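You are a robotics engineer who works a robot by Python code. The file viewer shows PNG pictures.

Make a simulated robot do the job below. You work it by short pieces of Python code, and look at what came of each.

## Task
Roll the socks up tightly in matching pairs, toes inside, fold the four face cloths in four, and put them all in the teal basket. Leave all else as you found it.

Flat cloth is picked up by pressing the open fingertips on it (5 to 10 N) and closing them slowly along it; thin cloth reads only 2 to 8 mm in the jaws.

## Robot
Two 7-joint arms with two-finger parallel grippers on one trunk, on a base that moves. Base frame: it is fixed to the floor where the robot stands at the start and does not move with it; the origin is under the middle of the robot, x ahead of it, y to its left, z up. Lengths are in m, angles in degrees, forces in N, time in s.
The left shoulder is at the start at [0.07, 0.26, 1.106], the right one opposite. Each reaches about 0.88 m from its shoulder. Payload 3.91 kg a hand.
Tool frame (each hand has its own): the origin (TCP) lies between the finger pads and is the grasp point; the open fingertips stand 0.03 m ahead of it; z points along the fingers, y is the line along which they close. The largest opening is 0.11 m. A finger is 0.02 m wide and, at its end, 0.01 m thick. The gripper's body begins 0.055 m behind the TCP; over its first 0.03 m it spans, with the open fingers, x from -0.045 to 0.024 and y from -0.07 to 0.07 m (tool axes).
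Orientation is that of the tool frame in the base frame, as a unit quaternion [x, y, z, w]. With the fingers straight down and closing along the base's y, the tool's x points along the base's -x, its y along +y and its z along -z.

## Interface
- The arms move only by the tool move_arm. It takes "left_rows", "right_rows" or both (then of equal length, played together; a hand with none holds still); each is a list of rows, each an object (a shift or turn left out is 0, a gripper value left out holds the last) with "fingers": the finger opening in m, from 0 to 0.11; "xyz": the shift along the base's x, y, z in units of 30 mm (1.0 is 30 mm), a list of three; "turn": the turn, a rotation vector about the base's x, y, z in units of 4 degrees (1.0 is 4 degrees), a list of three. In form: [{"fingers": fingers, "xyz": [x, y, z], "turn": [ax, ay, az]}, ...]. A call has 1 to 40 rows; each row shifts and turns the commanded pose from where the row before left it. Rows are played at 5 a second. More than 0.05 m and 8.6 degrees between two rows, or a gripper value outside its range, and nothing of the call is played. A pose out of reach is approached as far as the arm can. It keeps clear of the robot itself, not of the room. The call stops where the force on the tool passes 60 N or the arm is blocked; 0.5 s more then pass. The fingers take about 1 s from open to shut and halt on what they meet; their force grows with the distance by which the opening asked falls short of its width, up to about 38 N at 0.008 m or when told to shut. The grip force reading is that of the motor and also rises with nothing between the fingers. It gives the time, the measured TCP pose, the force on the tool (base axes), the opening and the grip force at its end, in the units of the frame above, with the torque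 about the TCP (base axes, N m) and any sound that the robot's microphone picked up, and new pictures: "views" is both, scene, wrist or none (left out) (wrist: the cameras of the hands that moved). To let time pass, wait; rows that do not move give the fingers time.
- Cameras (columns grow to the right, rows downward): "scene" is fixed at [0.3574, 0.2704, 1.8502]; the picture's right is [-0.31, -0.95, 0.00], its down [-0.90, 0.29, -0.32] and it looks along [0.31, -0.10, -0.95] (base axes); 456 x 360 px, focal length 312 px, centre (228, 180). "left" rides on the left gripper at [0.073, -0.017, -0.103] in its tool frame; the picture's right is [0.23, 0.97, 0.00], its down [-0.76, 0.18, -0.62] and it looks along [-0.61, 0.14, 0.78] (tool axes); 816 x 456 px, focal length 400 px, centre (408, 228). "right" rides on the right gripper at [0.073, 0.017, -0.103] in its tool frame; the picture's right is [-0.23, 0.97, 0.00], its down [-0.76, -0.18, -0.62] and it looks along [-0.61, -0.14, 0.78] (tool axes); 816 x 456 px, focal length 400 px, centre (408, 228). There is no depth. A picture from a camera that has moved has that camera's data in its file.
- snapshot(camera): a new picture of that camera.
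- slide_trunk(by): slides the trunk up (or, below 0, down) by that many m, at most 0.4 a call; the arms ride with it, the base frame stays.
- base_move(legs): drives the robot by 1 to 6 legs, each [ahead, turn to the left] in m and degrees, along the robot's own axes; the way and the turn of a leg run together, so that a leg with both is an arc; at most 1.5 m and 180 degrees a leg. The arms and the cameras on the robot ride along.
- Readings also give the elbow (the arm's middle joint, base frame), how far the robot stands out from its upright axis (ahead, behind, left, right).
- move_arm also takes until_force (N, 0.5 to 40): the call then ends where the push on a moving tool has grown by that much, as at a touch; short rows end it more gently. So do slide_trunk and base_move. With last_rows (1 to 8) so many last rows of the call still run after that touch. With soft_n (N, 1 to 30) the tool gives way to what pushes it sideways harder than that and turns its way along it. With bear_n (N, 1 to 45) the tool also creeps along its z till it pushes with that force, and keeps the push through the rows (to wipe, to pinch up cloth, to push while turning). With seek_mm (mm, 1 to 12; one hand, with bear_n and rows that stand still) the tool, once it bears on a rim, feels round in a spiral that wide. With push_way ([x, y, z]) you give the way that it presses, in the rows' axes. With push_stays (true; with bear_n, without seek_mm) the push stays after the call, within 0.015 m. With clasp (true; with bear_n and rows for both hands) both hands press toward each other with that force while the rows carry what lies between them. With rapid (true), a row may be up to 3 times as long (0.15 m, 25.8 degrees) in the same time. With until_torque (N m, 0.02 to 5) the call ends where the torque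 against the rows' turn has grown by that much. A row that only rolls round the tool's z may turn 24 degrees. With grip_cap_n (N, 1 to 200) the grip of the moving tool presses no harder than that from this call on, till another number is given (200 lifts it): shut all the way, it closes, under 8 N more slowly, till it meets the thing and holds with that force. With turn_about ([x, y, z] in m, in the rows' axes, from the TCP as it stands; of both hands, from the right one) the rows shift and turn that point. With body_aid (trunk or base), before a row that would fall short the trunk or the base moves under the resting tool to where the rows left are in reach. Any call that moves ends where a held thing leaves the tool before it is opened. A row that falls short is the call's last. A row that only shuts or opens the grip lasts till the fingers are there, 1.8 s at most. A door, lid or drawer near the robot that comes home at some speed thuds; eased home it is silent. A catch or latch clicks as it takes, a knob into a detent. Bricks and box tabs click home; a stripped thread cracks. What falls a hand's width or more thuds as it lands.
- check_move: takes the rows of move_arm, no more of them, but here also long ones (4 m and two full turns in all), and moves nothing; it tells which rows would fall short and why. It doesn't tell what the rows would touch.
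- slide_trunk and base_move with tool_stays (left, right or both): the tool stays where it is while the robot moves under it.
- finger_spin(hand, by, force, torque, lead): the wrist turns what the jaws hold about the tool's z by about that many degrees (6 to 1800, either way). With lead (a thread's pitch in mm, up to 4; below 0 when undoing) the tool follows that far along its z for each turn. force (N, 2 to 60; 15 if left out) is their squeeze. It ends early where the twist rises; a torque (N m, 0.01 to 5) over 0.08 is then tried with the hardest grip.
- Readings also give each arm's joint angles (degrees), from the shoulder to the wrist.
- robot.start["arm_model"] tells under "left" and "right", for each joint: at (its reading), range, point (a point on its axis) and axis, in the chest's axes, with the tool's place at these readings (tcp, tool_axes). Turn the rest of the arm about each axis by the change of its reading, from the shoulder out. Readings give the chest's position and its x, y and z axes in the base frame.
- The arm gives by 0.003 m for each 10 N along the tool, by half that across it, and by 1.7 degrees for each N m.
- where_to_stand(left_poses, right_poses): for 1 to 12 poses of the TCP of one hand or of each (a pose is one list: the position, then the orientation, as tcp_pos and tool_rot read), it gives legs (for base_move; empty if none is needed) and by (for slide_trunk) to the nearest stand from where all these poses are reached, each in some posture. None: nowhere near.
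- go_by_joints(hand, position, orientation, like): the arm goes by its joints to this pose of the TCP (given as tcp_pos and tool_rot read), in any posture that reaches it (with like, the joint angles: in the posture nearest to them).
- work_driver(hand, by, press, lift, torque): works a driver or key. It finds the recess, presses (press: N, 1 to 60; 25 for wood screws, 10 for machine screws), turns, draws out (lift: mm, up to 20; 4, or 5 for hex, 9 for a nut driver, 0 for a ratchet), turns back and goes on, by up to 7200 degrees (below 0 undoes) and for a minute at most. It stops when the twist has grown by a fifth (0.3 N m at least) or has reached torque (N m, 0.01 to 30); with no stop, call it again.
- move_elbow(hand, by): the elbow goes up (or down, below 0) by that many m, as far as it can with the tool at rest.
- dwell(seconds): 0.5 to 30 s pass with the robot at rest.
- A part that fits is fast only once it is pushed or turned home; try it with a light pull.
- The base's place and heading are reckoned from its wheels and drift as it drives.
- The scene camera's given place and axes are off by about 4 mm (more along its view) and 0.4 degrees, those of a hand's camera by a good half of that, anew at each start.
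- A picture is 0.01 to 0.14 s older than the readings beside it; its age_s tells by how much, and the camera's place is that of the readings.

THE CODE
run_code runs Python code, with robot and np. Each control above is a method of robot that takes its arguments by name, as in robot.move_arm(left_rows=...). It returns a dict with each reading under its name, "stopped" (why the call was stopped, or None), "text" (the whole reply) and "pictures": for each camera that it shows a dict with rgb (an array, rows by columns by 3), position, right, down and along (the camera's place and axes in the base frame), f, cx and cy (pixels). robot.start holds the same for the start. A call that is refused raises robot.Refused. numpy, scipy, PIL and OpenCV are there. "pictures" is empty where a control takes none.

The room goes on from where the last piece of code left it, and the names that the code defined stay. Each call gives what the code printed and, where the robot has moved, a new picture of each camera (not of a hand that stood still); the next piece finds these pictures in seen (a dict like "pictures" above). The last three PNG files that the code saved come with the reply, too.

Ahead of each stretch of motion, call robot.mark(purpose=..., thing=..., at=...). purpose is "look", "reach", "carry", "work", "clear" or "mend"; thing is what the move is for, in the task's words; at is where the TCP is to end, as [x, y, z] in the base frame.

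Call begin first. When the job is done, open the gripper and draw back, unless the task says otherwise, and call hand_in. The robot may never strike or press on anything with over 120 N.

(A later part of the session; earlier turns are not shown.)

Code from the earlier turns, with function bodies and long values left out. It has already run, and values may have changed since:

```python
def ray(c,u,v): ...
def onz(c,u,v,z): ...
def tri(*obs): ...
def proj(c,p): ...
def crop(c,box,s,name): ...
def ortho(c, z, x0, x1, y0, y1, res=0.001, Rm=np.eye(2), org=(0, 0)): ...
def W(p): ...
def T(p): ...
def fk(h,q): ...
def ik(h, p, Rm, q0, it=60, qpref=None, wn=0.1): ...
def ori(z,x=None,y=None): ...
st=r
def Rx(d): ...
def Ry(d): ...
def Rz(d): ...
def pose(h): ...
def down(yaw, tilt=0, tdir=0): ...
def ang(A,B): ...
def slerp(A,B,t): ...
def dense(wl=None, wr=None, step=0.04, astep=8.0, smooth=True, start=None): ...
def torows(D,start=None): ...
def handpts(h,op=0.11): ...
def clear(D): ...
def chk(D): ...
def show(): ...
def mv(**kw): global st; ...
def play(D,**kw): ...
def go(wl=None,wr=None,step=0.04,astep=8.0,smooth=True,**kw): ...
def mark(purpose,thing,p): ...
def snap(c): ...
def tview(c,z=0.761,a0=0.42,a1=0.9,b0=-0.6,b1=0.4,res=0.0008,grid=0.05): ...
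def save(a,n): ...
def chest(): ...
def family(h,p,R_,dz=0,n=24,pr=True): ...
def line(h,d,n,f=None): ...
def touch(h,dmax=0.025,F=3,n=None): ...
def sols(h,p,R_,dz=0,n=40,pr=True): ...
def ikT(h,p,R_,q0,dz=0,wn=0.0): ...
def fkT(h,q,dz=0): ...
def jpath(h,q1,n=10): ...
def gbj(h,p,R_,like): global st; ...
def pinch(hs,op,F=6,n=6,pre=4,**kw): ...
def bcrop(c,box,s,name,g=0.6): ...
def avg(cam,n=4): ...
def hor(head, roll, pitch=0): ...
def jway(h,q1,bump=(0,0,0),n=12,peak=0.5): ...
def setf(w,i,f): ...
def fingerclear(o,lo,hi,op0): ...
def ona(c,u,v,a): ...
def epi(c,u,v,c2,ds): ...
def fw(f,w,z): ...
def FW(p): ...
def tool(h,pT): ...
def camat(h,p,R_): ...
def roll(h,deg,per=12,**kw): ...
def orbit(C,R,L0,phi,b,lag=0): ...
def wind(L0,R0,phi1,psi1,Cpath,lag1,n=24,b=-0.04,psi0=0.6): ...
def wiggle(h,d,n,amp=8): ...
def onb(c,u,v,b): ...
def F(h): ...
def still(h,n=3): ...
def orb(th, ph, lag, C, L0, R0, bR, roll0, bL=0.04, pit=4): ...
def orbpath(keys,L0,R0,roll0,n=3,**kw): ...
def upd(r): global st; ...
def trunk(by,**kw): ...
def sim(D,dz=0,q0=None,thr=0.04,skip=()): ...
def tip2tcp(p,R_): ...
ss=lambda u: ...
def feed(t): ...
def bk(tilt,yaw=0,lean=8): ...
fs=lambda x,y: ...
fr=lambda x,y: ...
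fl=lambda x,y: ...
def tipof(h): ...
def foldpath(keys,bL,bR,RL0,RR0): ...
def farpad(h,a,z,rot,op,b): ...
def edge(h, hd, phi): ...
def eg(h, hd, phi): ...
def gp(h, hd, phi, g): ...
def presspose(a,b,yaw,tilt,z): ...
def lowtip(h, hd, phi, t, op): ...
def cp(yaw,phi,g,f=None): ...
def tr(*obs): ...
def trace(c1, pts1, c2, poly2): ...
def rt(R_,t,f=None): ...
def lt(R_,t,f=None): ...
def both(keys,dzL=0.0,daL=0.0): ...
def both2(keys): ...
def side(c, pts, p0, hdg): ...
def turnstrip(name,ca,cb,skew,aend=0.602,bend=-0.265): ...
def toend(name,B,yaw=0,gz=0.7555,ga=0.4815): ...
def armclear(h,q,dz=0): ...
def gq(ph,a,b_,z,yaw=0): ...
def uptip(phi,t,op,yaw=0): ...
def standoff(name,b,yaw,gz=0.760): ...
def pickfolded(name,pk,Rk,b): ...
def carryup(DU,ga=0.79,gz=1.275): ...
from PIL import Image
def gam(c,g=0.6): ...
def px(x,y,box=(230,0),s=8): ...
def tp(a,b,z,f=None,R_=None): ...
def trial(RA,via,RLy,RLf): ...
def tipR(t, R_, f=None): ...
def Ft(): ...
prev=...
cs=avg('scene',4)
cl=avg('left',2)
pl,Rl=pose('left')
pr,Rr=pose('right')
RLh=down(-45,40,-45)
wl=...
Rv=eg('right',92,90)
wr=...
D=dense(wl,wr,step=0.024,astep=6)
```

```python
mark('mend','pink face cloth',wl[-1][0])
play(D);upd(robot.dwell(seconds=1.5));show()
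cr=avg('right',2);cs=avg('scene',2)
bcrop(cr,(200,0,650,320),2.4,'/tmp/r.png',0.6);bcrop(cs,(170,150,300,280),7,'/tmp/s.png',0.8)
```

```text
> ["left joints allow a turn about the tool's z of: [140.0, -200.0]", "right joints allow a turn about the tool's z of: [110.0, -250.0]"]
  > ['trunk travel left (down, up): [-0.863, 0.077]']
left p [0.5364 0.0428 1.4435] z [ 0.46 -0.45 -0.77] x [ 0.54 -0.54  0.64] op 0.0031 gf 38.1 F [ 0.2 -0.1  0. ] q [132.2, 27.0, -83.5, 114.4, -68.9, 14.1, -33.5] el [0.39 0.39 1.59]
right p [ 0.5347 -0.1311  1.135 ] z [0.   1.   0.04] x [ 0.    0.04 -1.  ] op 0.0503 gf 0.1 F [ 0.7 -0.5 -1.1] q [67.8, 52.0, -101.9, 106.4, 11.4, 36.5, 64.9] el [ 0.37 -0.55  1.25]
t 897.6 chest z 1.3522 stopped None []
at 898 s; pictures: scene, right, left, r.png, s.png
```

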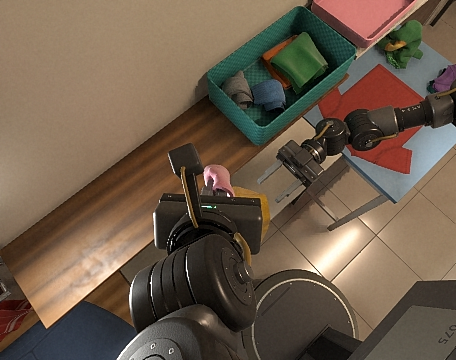

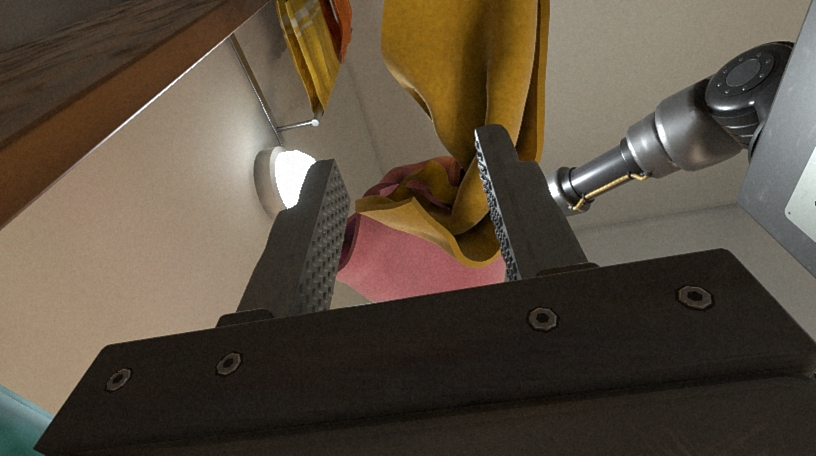

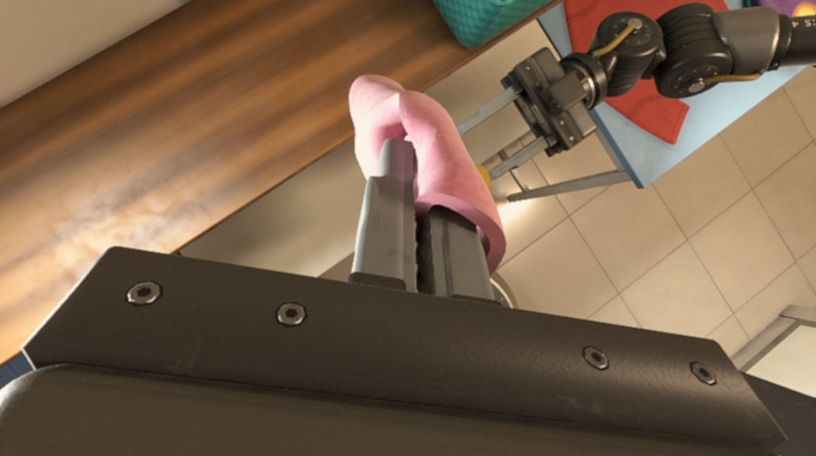

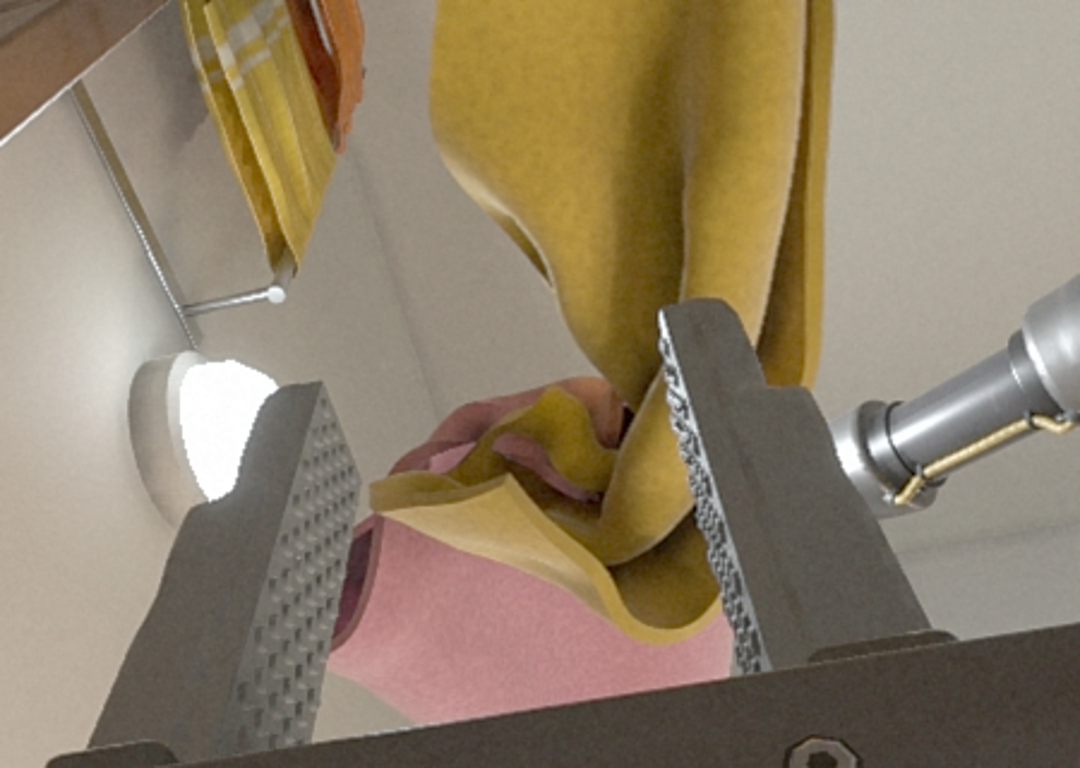

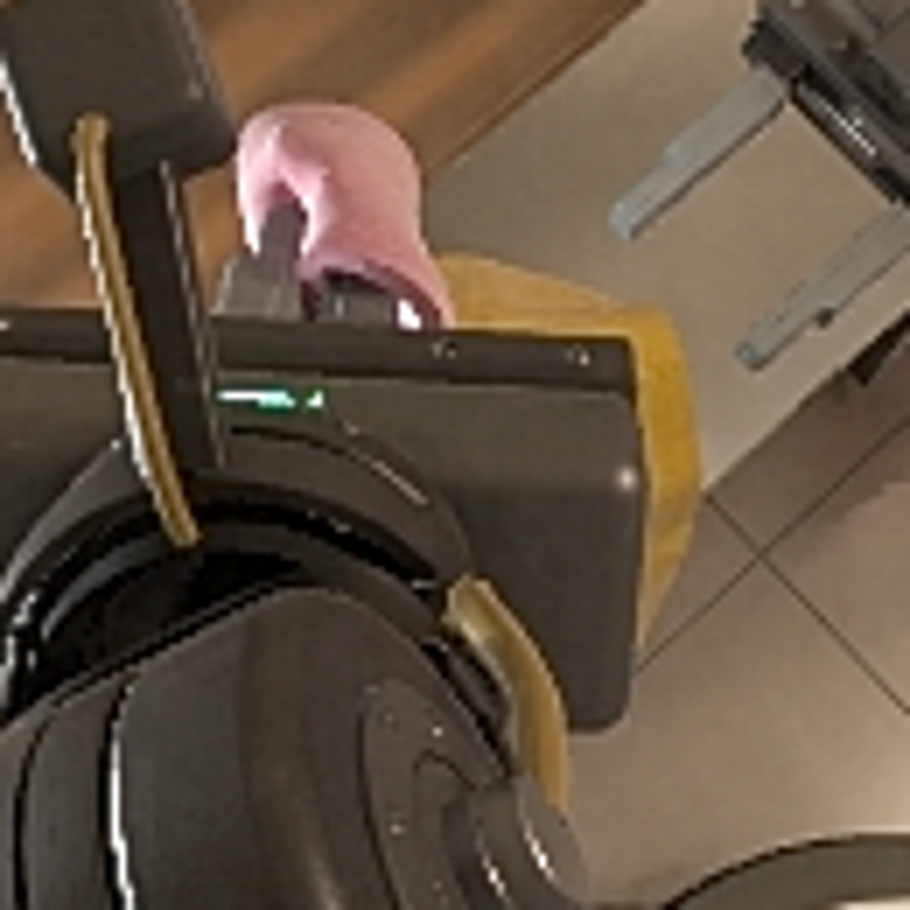

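```python
print(onb(cr,440,200,0.0).round(3),onb(cr,440,200,0.03).round(3))
Rv=eg('right',80,90)
D=dense(None,[((0.53,-0.095,1.235),Rv,0.07)],step=0.02,astep=5);print(clear(D));sim(D)
mark('look','yellow face cloth',(0.53,-0.095,1.235))
play(D);show()
cr=avg('right',4)
def flip(c,box,s,name,g=0.6):
    a=(255*(c['rgb']/255.)**g).astype(np.uint8);im=Image.fromarray(a).crop(box);im=im.resize((int(im.width*s),int(im.height*s)),Image.BICUBIC).rotate(180);im.save(name)
flip(cr,(260,0,600,290),3.4,'/tmp/r.png',0.55)
```

```text
[0.532 0.    1.232] [0.534 0.03  1.254]
{}
right q [ 86.  52. -99. 119.  -4.  22.  77.] el [ 0.39 -0.55  1.33] err 0.0 margin 25 {'shelf': (0.033, 0), 'bFront': (0.037, 0), 'bLeft': (0.039, 0)}
  > ["right joints allow a turn about the tool's z of: [90.0, -250.0]"]
left p [0.5364 0.0429 1.4436] z [ 0.46 -0.45 -0.77] x [ 0.54 -0.54  0.64] op 0.0031 gf 38.2 F [ 0.2 -0.5  0. ] q [132.2, 27.0, -83.5, 114.4, -68.8, 14.0, -33.5] el [0.39 0.39 1.59]
right p [ 0.5304 -0.0946  1.2354] z [ 0.    0.99 -0.17] x [-0.   -0.17 -0.99] op 0.0704 gf 0.1 F [ 0.2 -0.4 -0.6] q [86.4, 51.8, -99.7, 118.4, -4.0, 21.8, 77.4] el [ 0.39 -0.55  1.33]
t 900.2 chest z 1.3526 stopped None []
at 900 s; pictures: scene, right, r.png
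```

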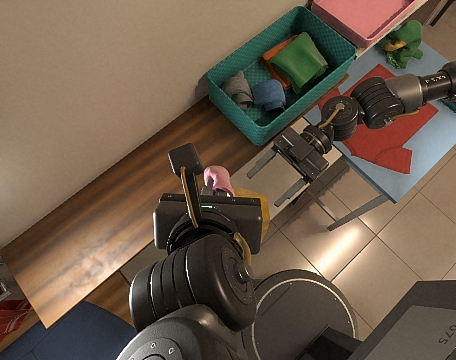

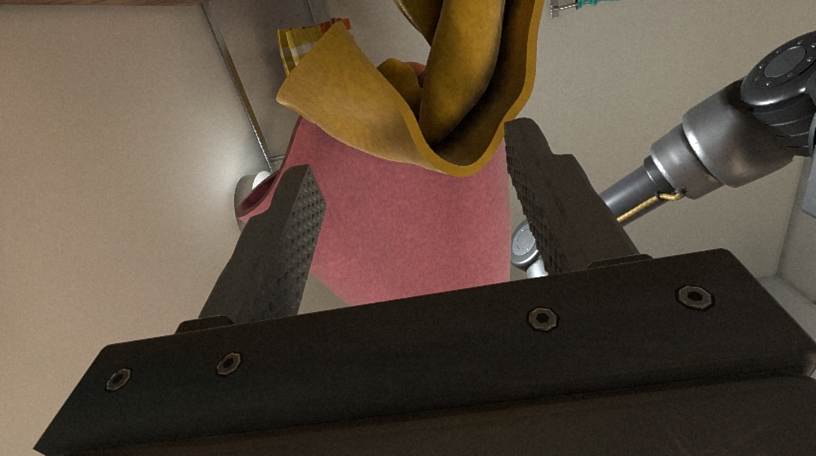

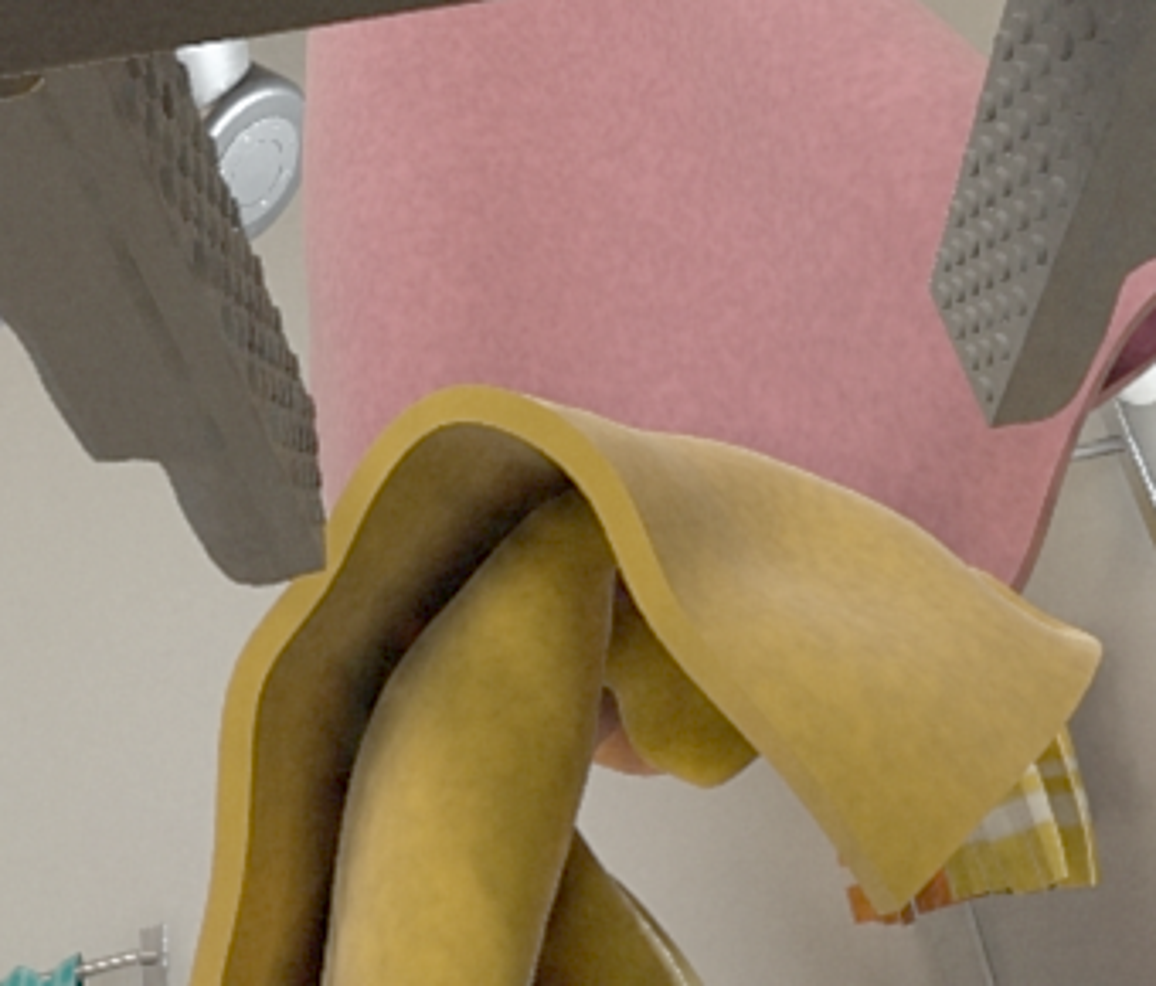

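```python
crB=cr
Rv=eg('right',88,90)
mark('reach','yellow face cloth',(0.53,-0.05,0.97))
D=dense(None,[((0.525,-0.14,1.10),eg('right',84,90),0.05)],step=0.028,astep=5);print(clear(D));sim(D);play(D)
crC=avg('right',3)
D=dense(None,[((0.52,-0.15,0.975),eg('right',84,90),0.05)],step=0.028,astep=5);print(clear(D));sim(D);play(D);show()
crD=avg('right',3)
flip(crC,(250,0,650,300),2.6,'/tmp/a.png',0.55);flip(crD,(250,0,650,300),2.6,'/tmp/r.png',0.55)
```

```text
{}
right q [  70.   53. -106.  107.    5.   34.   61.] el [ 0.36 -0.56  1.26] err 0.0 margin 27 {'shelf': (0.032, 4)}
  > ["right joints allow a turn about the tool's z of: [120.0, -240.0]"]
{}
right q [  58.   46. -109.   90.   12.   43.   53.] el [ 0.37 -0.52  1.19] err 0.0 margin 38 {'shelf': (0.034, 1)}
  > ["right joints allow a turn about the tool's z of: [160.0, -240.0]"]
left p [0.5363 0.0427 1.4435] z [ 0.46 -0.45 -0.77] x [ 0.54 -0.54  0.64] op 0.0031 gf 37.4 F [ 0.3 -0.   0. ] q [132.1, 27.0, -83.5, 114.6, -68.8, 13.9, -33.4] el [0.39 0.39 1.59]
right p [ 0.5189 -0.1499  0.9746] z [ 0.    0.99 -0.1 ] x [-0.   -0.1  -0.99] op 0.0503 gf 0.0 F [ 0.5 -0.2 -0.4] q [57.2, 45.7, -108.2, 89.5, 11.7, 42.8, 52.9] el [ 0.36 -0.52  1.19]
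t 904.0 chest z 1.3534 stopped None []
at 904 s; pictures: scene, right, a.png, r.png
```

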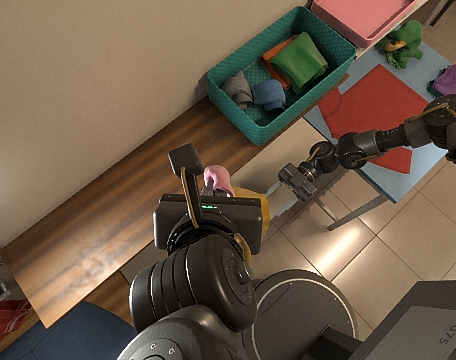

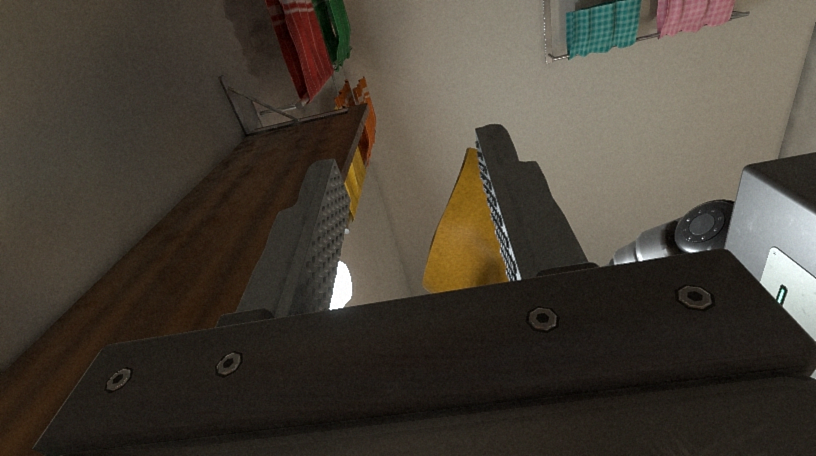

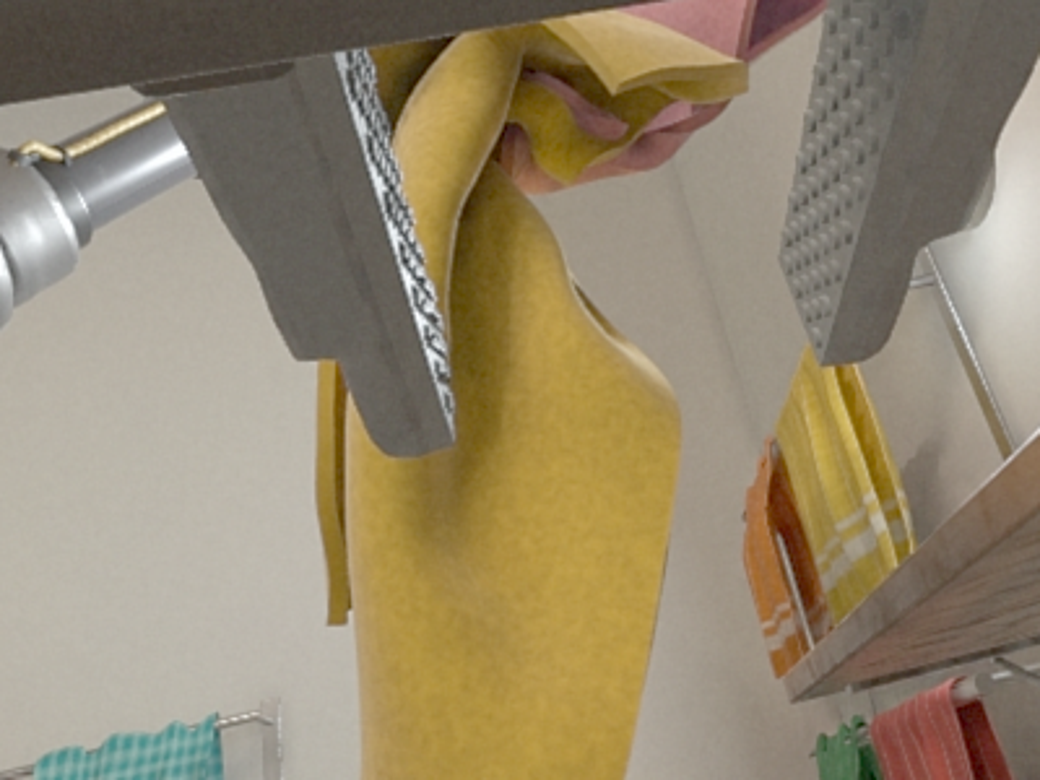

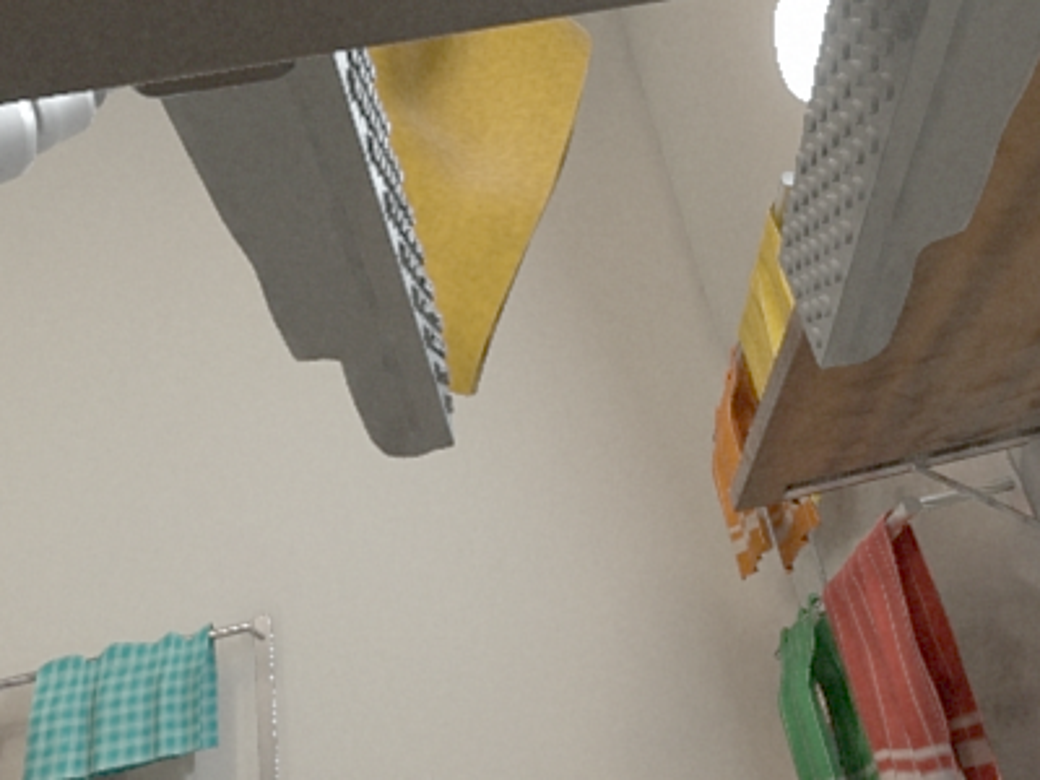

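```python
def uf(x,y,box=(250,0,650,300),s=2.6): return (box[2]-x/s,box[3]-y/s)
flip(crC,(340,200,490,305),7.5,'/tmp/a.png',0.5)
print('C corner',tr((crB,338,21),(crC,*uf(613,93))))
print('C hem turn',tr((crB,277,99),(crC,*uf(747,70))))
print('yellow tongue',tr((crB,*uf(710,785,(260,0,600,290),3.4)),(crC,*uf(568,183))))
print('pink low',tr((crB,*uf(640,772,(260,0,600,290),3.4)),(crC,*uf(535,192))))
print('bump',tr((crC,*uf(680,410)),(crD,*uf(590,35))))
for b_ in (-0.03,0.0,0.03,0.06):print(b_,onb(crD,*uf(470,393),b_).round(3),onb(crC,*uf(338,625),b_).round(3))
flip(crC,(0,0,816,330),1.5,'/tmp/b.png',0.6)
```

```text
C corner (array([ 0.5408, -0.0638,  1.1792]), [0.0003, 0.0003])
C hem turn (array([ 0.5819, -0.0345,  1.2012]), [0.0001, 0.0001])
yellow tongue (array([0.533 , 0.0027, 1.1999]), [0.0008, 0.0008])
pink low (array([0.5238, 0.0122, 1.2048]), [0.001, 0.001])
bump (array([ 0.5432, -0.0202,  1.1186]), [0.0001, 0.0001])
-0.03 [ 0.491 -0.03   1.009] [ 0.465 -0.03   1.087]
0.0 [0.49  0.    1.021] [0.459 0.    1.093]
0.03 [0.489 0.03  1.034] [0.453 0.03  1.1  ]
0.06 [0.488 0.06  1.046] [0.447 0.06  1.107]
at 904 s; pictures: a.png, b.png
```

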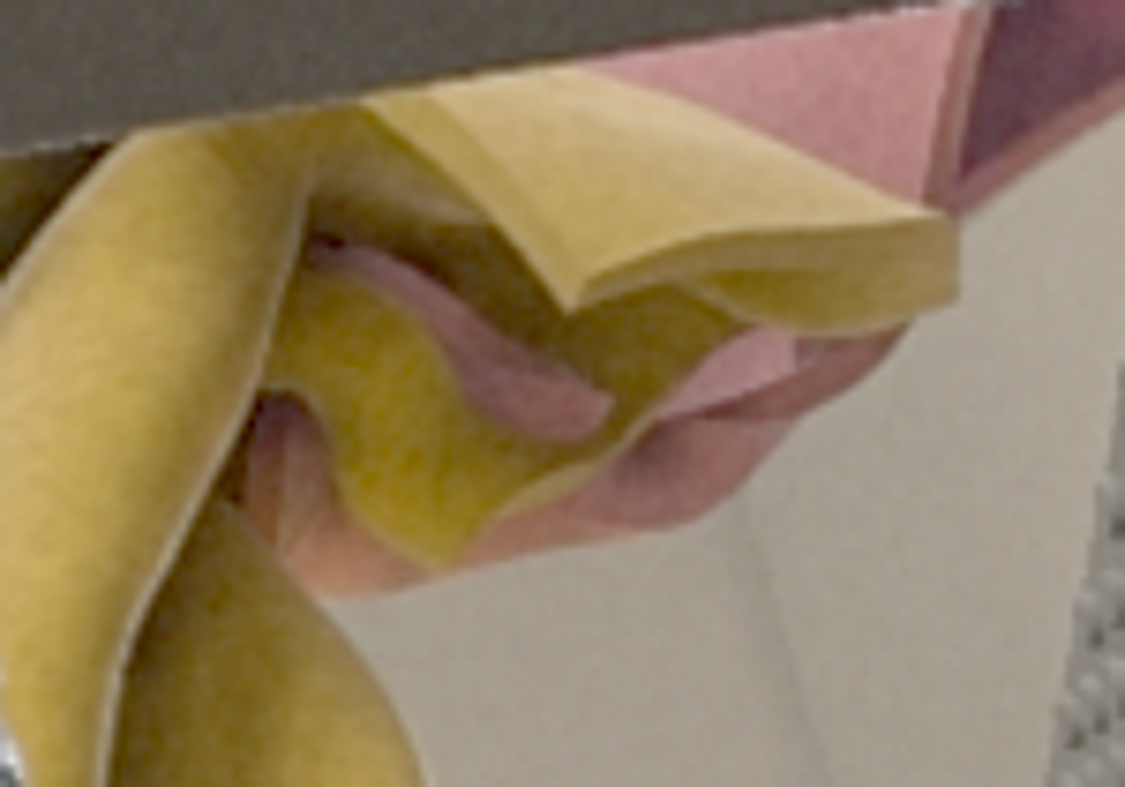

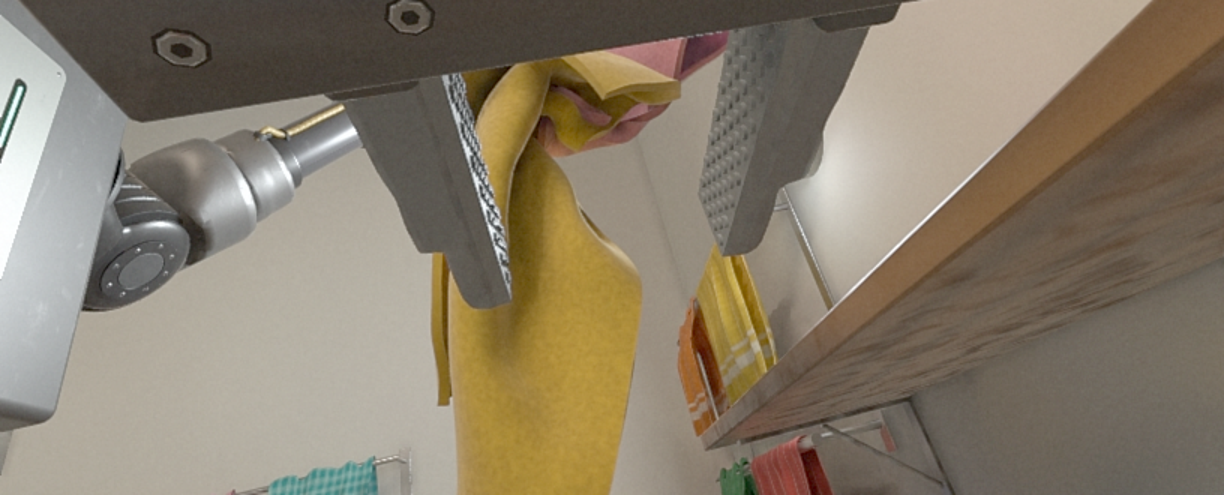

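```python
Rg=eg('right',108,90)
D=dense(None,[((0.467,-0.135,1.058),Rg,0.045)],step=0.022,astep=6);print(clear(D));sim(D)
mark('reach','yellow face cloth',(0.465,-0.04,1.09))
play(D);show()
crE=avg('right',3);flip(crE,(250,0,650,300),2.6,'/tmp/r.png',0.55)
```

```text
{}
right q [ 45.  48. -99. 100.  27.  50.  57.] el [ 0.32 -0.53  1.16] err 0.0 margin 41 {}
  > ["right joints allow a turn about the tool's z of: [130.0, -240.0]"]
left p [0.5362 0.0428 1.4439] z [ 0.46 -0.45 -0.77] x [ 0.54 -0.54  0.64] op 0.0031 gf 38.4 F [ 0.8 -0.   0.1] q [132.3, 27.0, -83.4, 114.4, -68.9, 14.1, -33.5] el [0.39 0.39 1.59]
right p [ 0.4677 -0.1354  1.0584] z [0.   0.95 0.31] x [ 0.    0.31 -0.95] op 0.0456 gf 0.1 F [ 0.9 -0.2 -1.4] q [46.1, 48.3, -99.5, 99.9, 27.4, 49.7, 57.5] el [ 0.32 -0.53  1.16]
t 905.6 chest z 1.3524 stopped None []
at 906 s; pictures: scene, right, r.png
```

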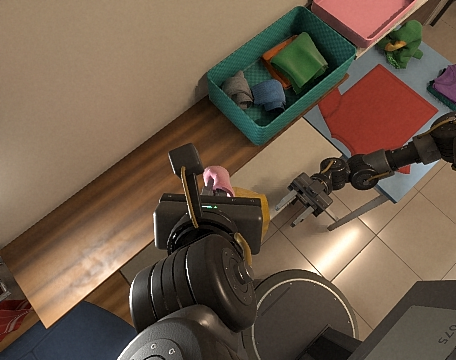

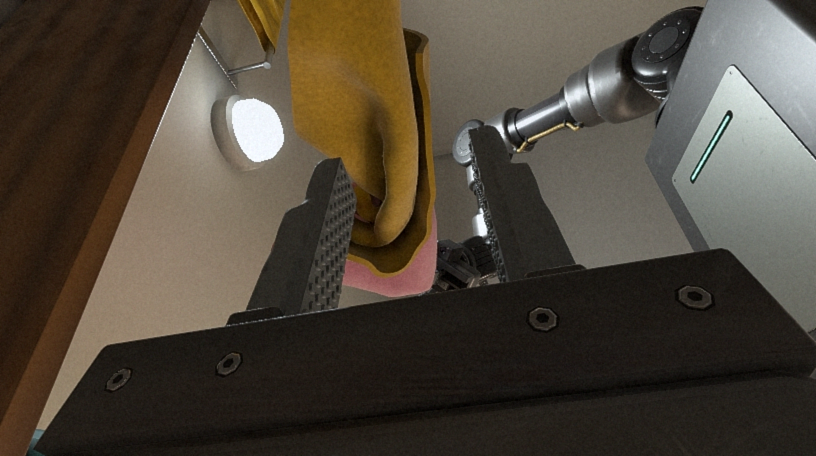

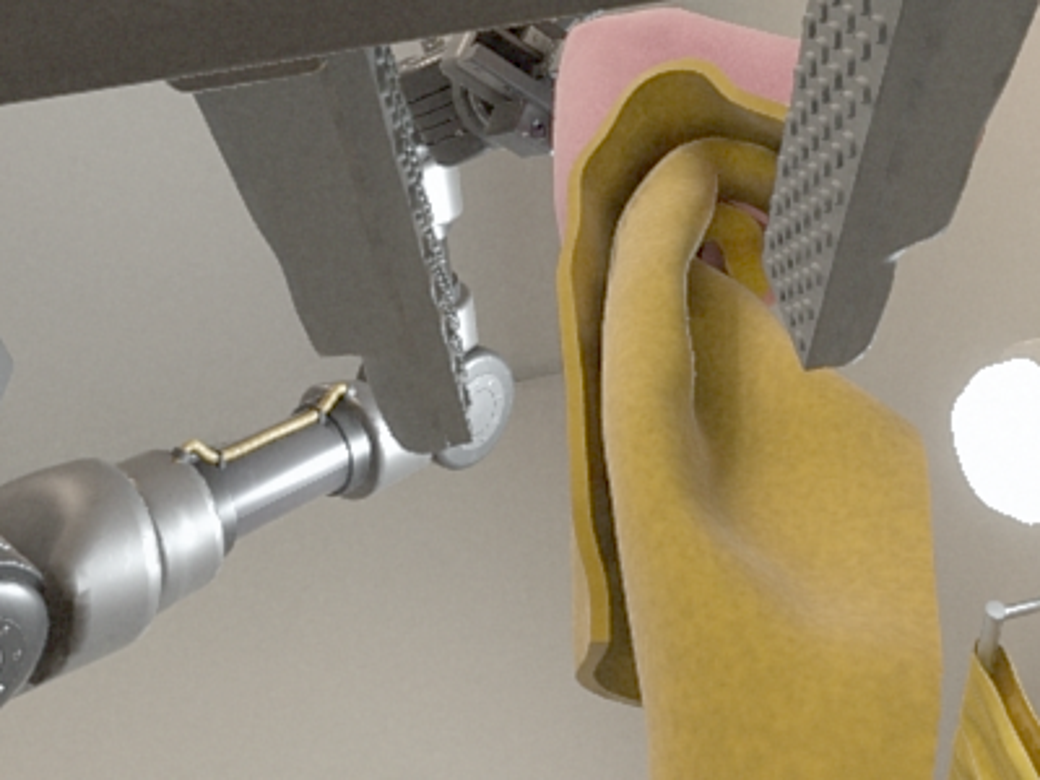

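```python
print('D',tr((crC,*uf(338,625)),(crE,*uf(600,644))))
trace(crE,[uf(598,600),uf(585,520),uf(575,400),uf(567,280)],crC,[uf(338,625),uf(334,560),uf(326,480),uf(328,360)])
print('bump',tr((crC,*uf(680,410)),(crE,*uf(922,440))))
print('fold silhouette');trace(crE,[uf(645,720),uf(625,600),uf(607,480)],crC,[uf(362,780),uf(353,600),uf(348,480),uf(350,400)])
for z in (1.075,1.085,1.095):print(z,[T(onz(crE,*uf(*q),z)).round(3)[:2] for q in [(600,644),(580,680),(610,698),(640,703)]])
flip(crE,(370,10,470,110),9,'/tmp/a.png',0.5);flip(crC,(470,30,570,130),9,'/tmp/b.png',0.5)
```

```text
D (array([0.4588, 0.0005, 1.0936]), [0.0001, 0.0001])
(420.0, 69.23076923076923) [ 0.4601 -0.0055  1.1004] [0.0, 0.0]
(425.0, 100.0) [ 0.461  -0.0113  1.1179] [0.0001, 0.0001]
(428.8461538461538, 146.15384615384616) [ 0.4648 -0.0188  1.1493] [0.0001, 0.0001]
(431.9230769230769, 192.30769230769232) [ 0.4697 -0.073   1.1263] [0.0057, 0.0057]
bump (array([ 0.5459, -0.0099,  1.1214]), [0.0013, 0.0013])
fold silhouette
(401.9230769230769, 23.076923076923094) [ 0.4637 -0.01    1.0688] [0.0001, 0.0001]
(409.61538461538464, 69.23076923076923) [ 0.4653 -0.0154  1.092 ] [0.0001, 0.0001]
(416.53846153846155, 115.38461538461539) [ 0.4675 -0.0189  1.1218] [0.0, 0.0]
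1.075 [array([ 0.457, -0.029]), array([ 0.453, -0.018]), array([ 0.458, -0.01 ]), array([ 0.464, -0.005])]
1.085 [array([ 0.458, -0.013]), array([ 0.453, -0.002]), array([0.459, 0.008]), array([0.465, 0.012])]
1.095 [array([0.459, 0.003]), array([0.453, 0.015]), array([0.459, 0.025]), array([0.466, 0.03 ])]
at 906 s; pictures: a.png, b.png
```

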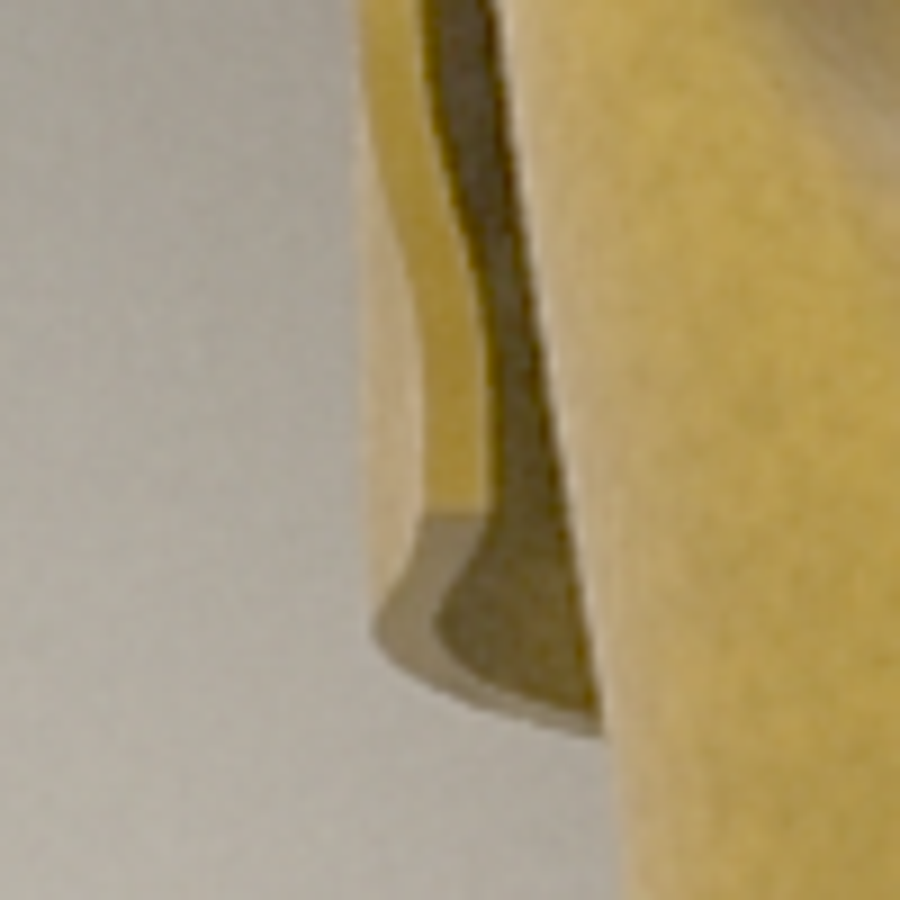

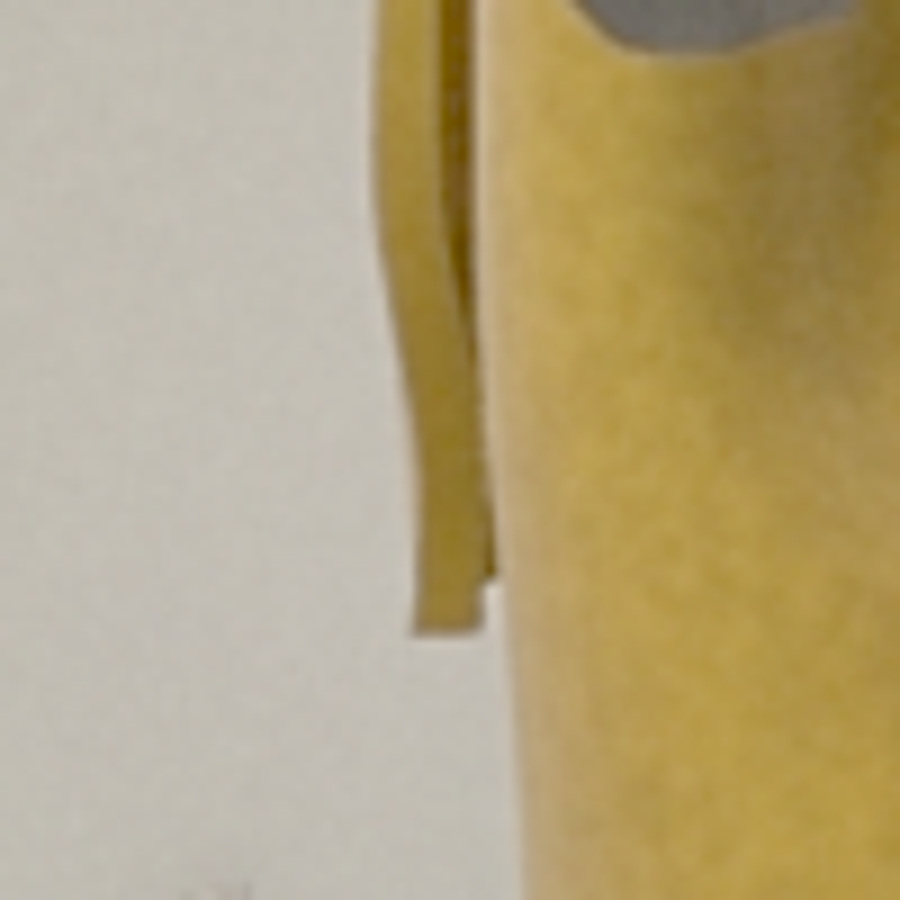

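```python
RLh2=down(-122,40,-122)
Rg=eg('right',118,90)
D=dense([rt(RLh2,(0.55,-0.02,1.42))],[((0.505,-0.15,0.945),Rg,0.05)],step=0.02,astep=6);chk(D);sim(D)
mark('reach','yellow face cloth',(0.505,-0.02,1.02))
play(D);upd(robot.dwell(seconds=1.5));show()
crF=avg('right',3);flip(crF,(250,0,650,300),2.6,'/tmp/r.png',0.55)
```

```text
rows 13 clear {} | every row is in reach
left q [ 129.   13. -104.   73.  -57.   71. -123.] el [0.42 0.3  1.58] err 0.0 margin 17 {}
right q [ 27.  28. -76.  58.  34.  83.  70.] el [ 0.3  -0.42  1.05] err 0.0 margin 32 {'table': (0.031, 12)}
  > ["left joints allow a turn about the tool's z of: [120.0, -310.0]", "right joints allow a turn about the tool's z of: [200.0, -240.0]"]
  > ['trunk travel left (down, up): [-0.863, 0.077]']
left p [ 0.5604 -0.0033  1.4423] z [-0.34 -0.55 -0.77] x [-0.41 -0.65  0.64] op 0.0031 gf 37.6 F [ 0.1 -1.9 -0.9] q [129.2, 12.6, -103.7, 73.1, -57.0, 70.5, -123.2] el [0.42 0.3  1.58]
right p [ 0.5053 -0.1502  0.9448] z [-0.    0.88  0.47] x [-0.    0.47 -0.88] op 0.0503 gf 0.1 F [ 1.   0.2 -1.4] q [27.4, 28.1, -75.7, 57.7, 31.9, 83.0, 67.8] el [ 0.3  -0.42  1.05]
t 910.4 chest z 1.3524 stopped None []
at 911 s; pictures: scene, right, left, r.png
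```

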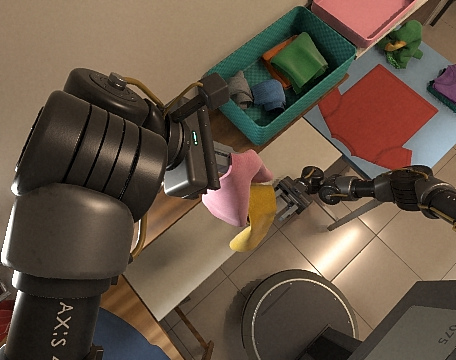

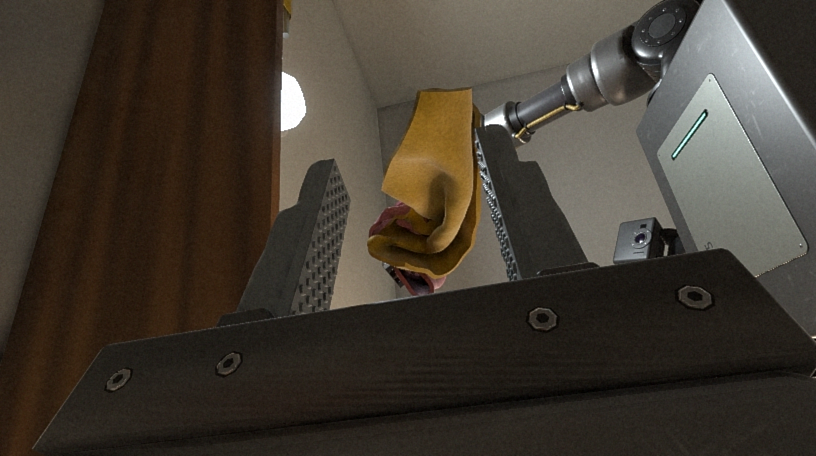

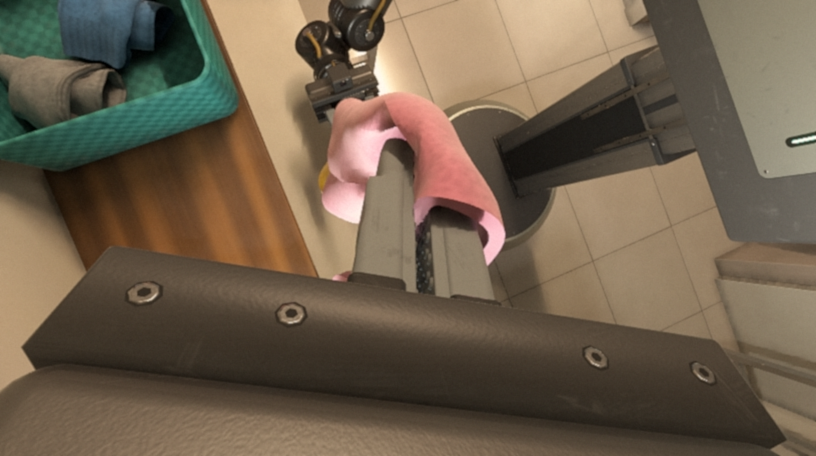

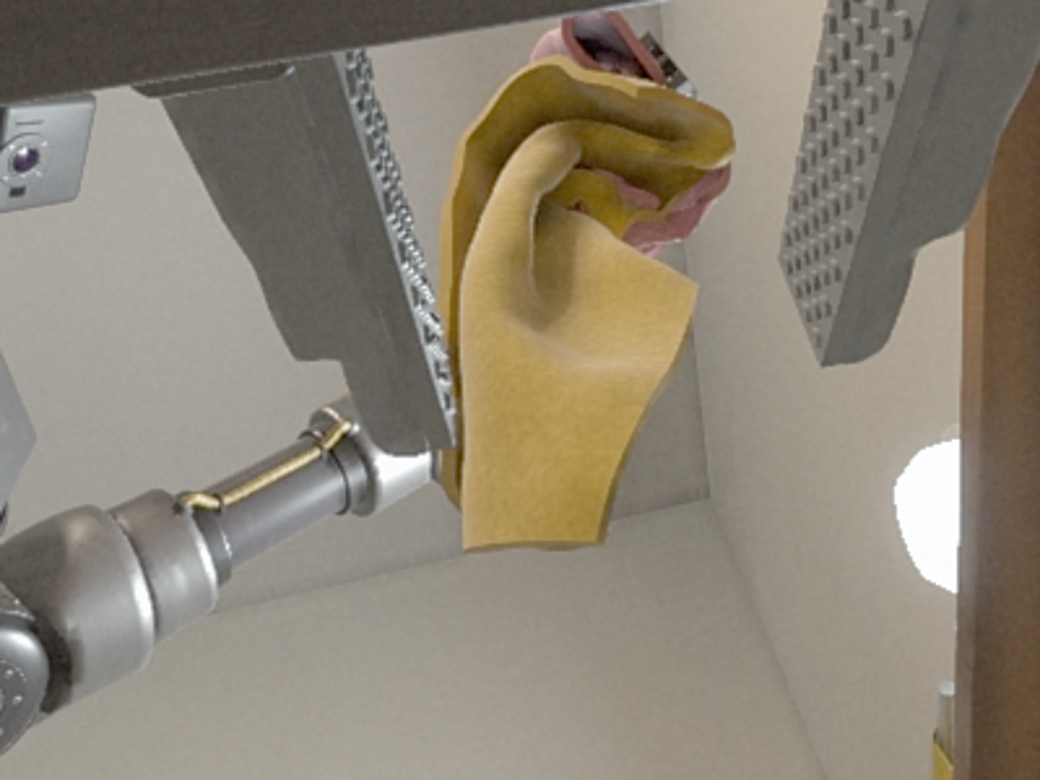

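```python
cs=avg('scene',6);bcrop(cs,(190,140,310,265),8,'/tmp/s.png',0.8)
flip(crF,(350,70,510,310),4.4,'/tmp/a.png',0.5)
for z in (1.0,1.02,1.04):print(z,[T(onz(crF,*uf(*q),z)).round(3)[:2] for q in [(603,543),(465,548)]])
print('bump',T(onz(crF,*uf(697,285),1.12)).round(3),'C',T(onz(crF,*uf(637,92),1.18)).round(3),'turn',T(onz(crF,*uf(733,145),1.2)).round(3))
```

```text
1.0 [array([ 0.499, -0.054]), array([ 0.472, -0.061])]
1.02 [array([ 0.5  , -0.036]), array([ 0.47 , -0.043])]
1.04 [array([ 0.502, -0.017]), array([ 0.468, -0.026])]
bump [ 0.55 -0.04  1.12] C [ 0.548 -0.087  1.18 ] turn [ 0.587 -0.052  1.2  ]
at 911 s; pictures: s.png, a.png
```

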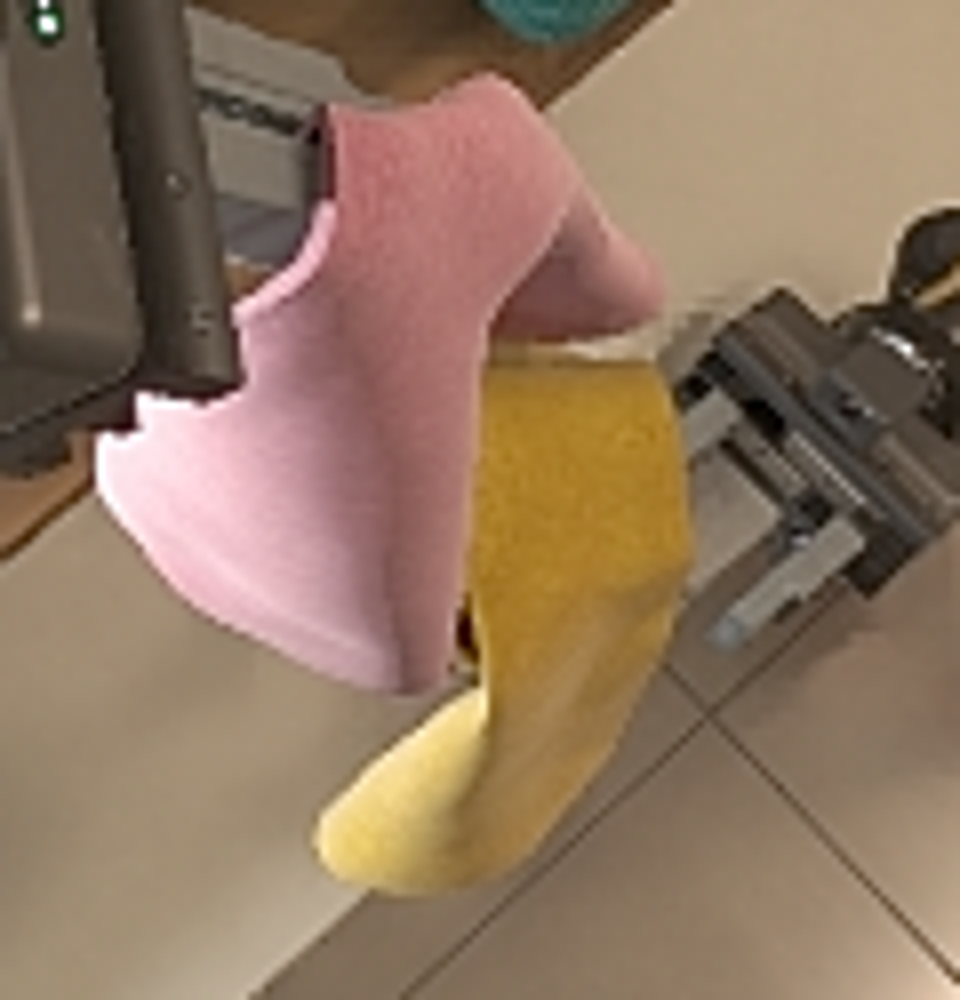

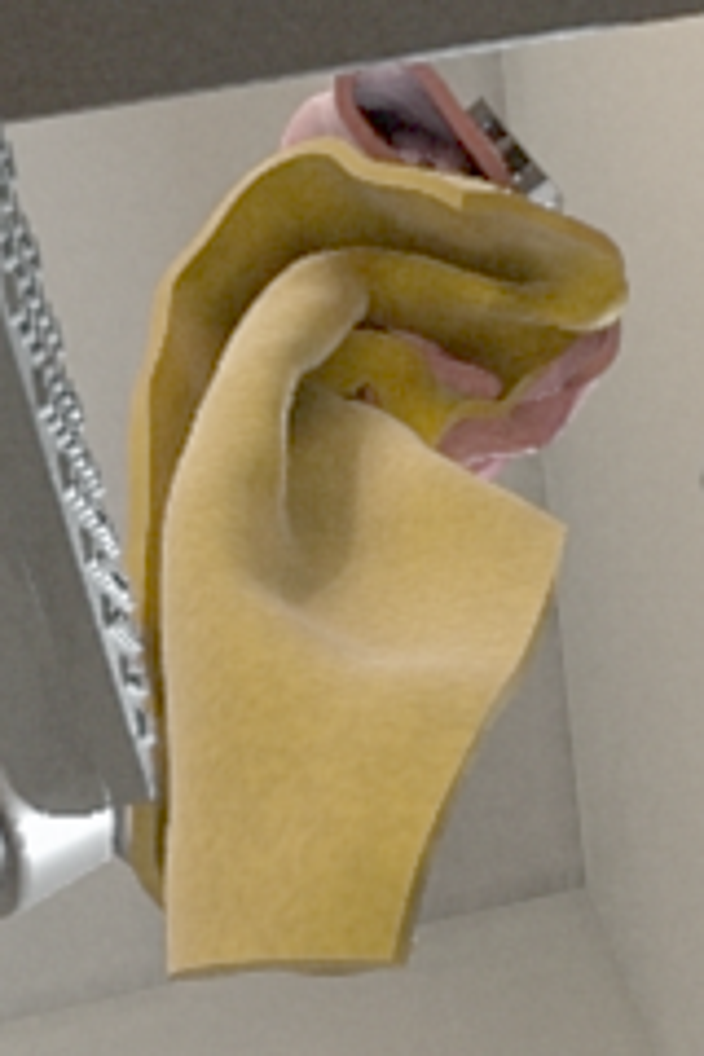

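```python
upd(robot.dwell(seconds=2.0))
crG=avg('right',3);flip(crG,(350,70,510,310),4.4,'/tmp/a.png',0.5)
print(np.abs(crG['rgb'].astype(int)-crF['rgb']).mean())
# static-shape estimate: view D of the lowest corner, shifted by the measured drift of the cloth
sh=np.array([0.006,-0.023,0.0])
c2=dict(crD);c2['position']=np.array(crD['position'])+W(sh)
print(tr((c2,*uf(474,393)),(crF,*uf(603,543))))
```

```text
> ['trunk travel left (down, up): [-0.863, 0.077]']
1.8586699848067882
(array([ 0.4988, -0.0425,  1.0129]), [0.0011, 0.0011])
at 913 s; pictures: scene, a.png
```

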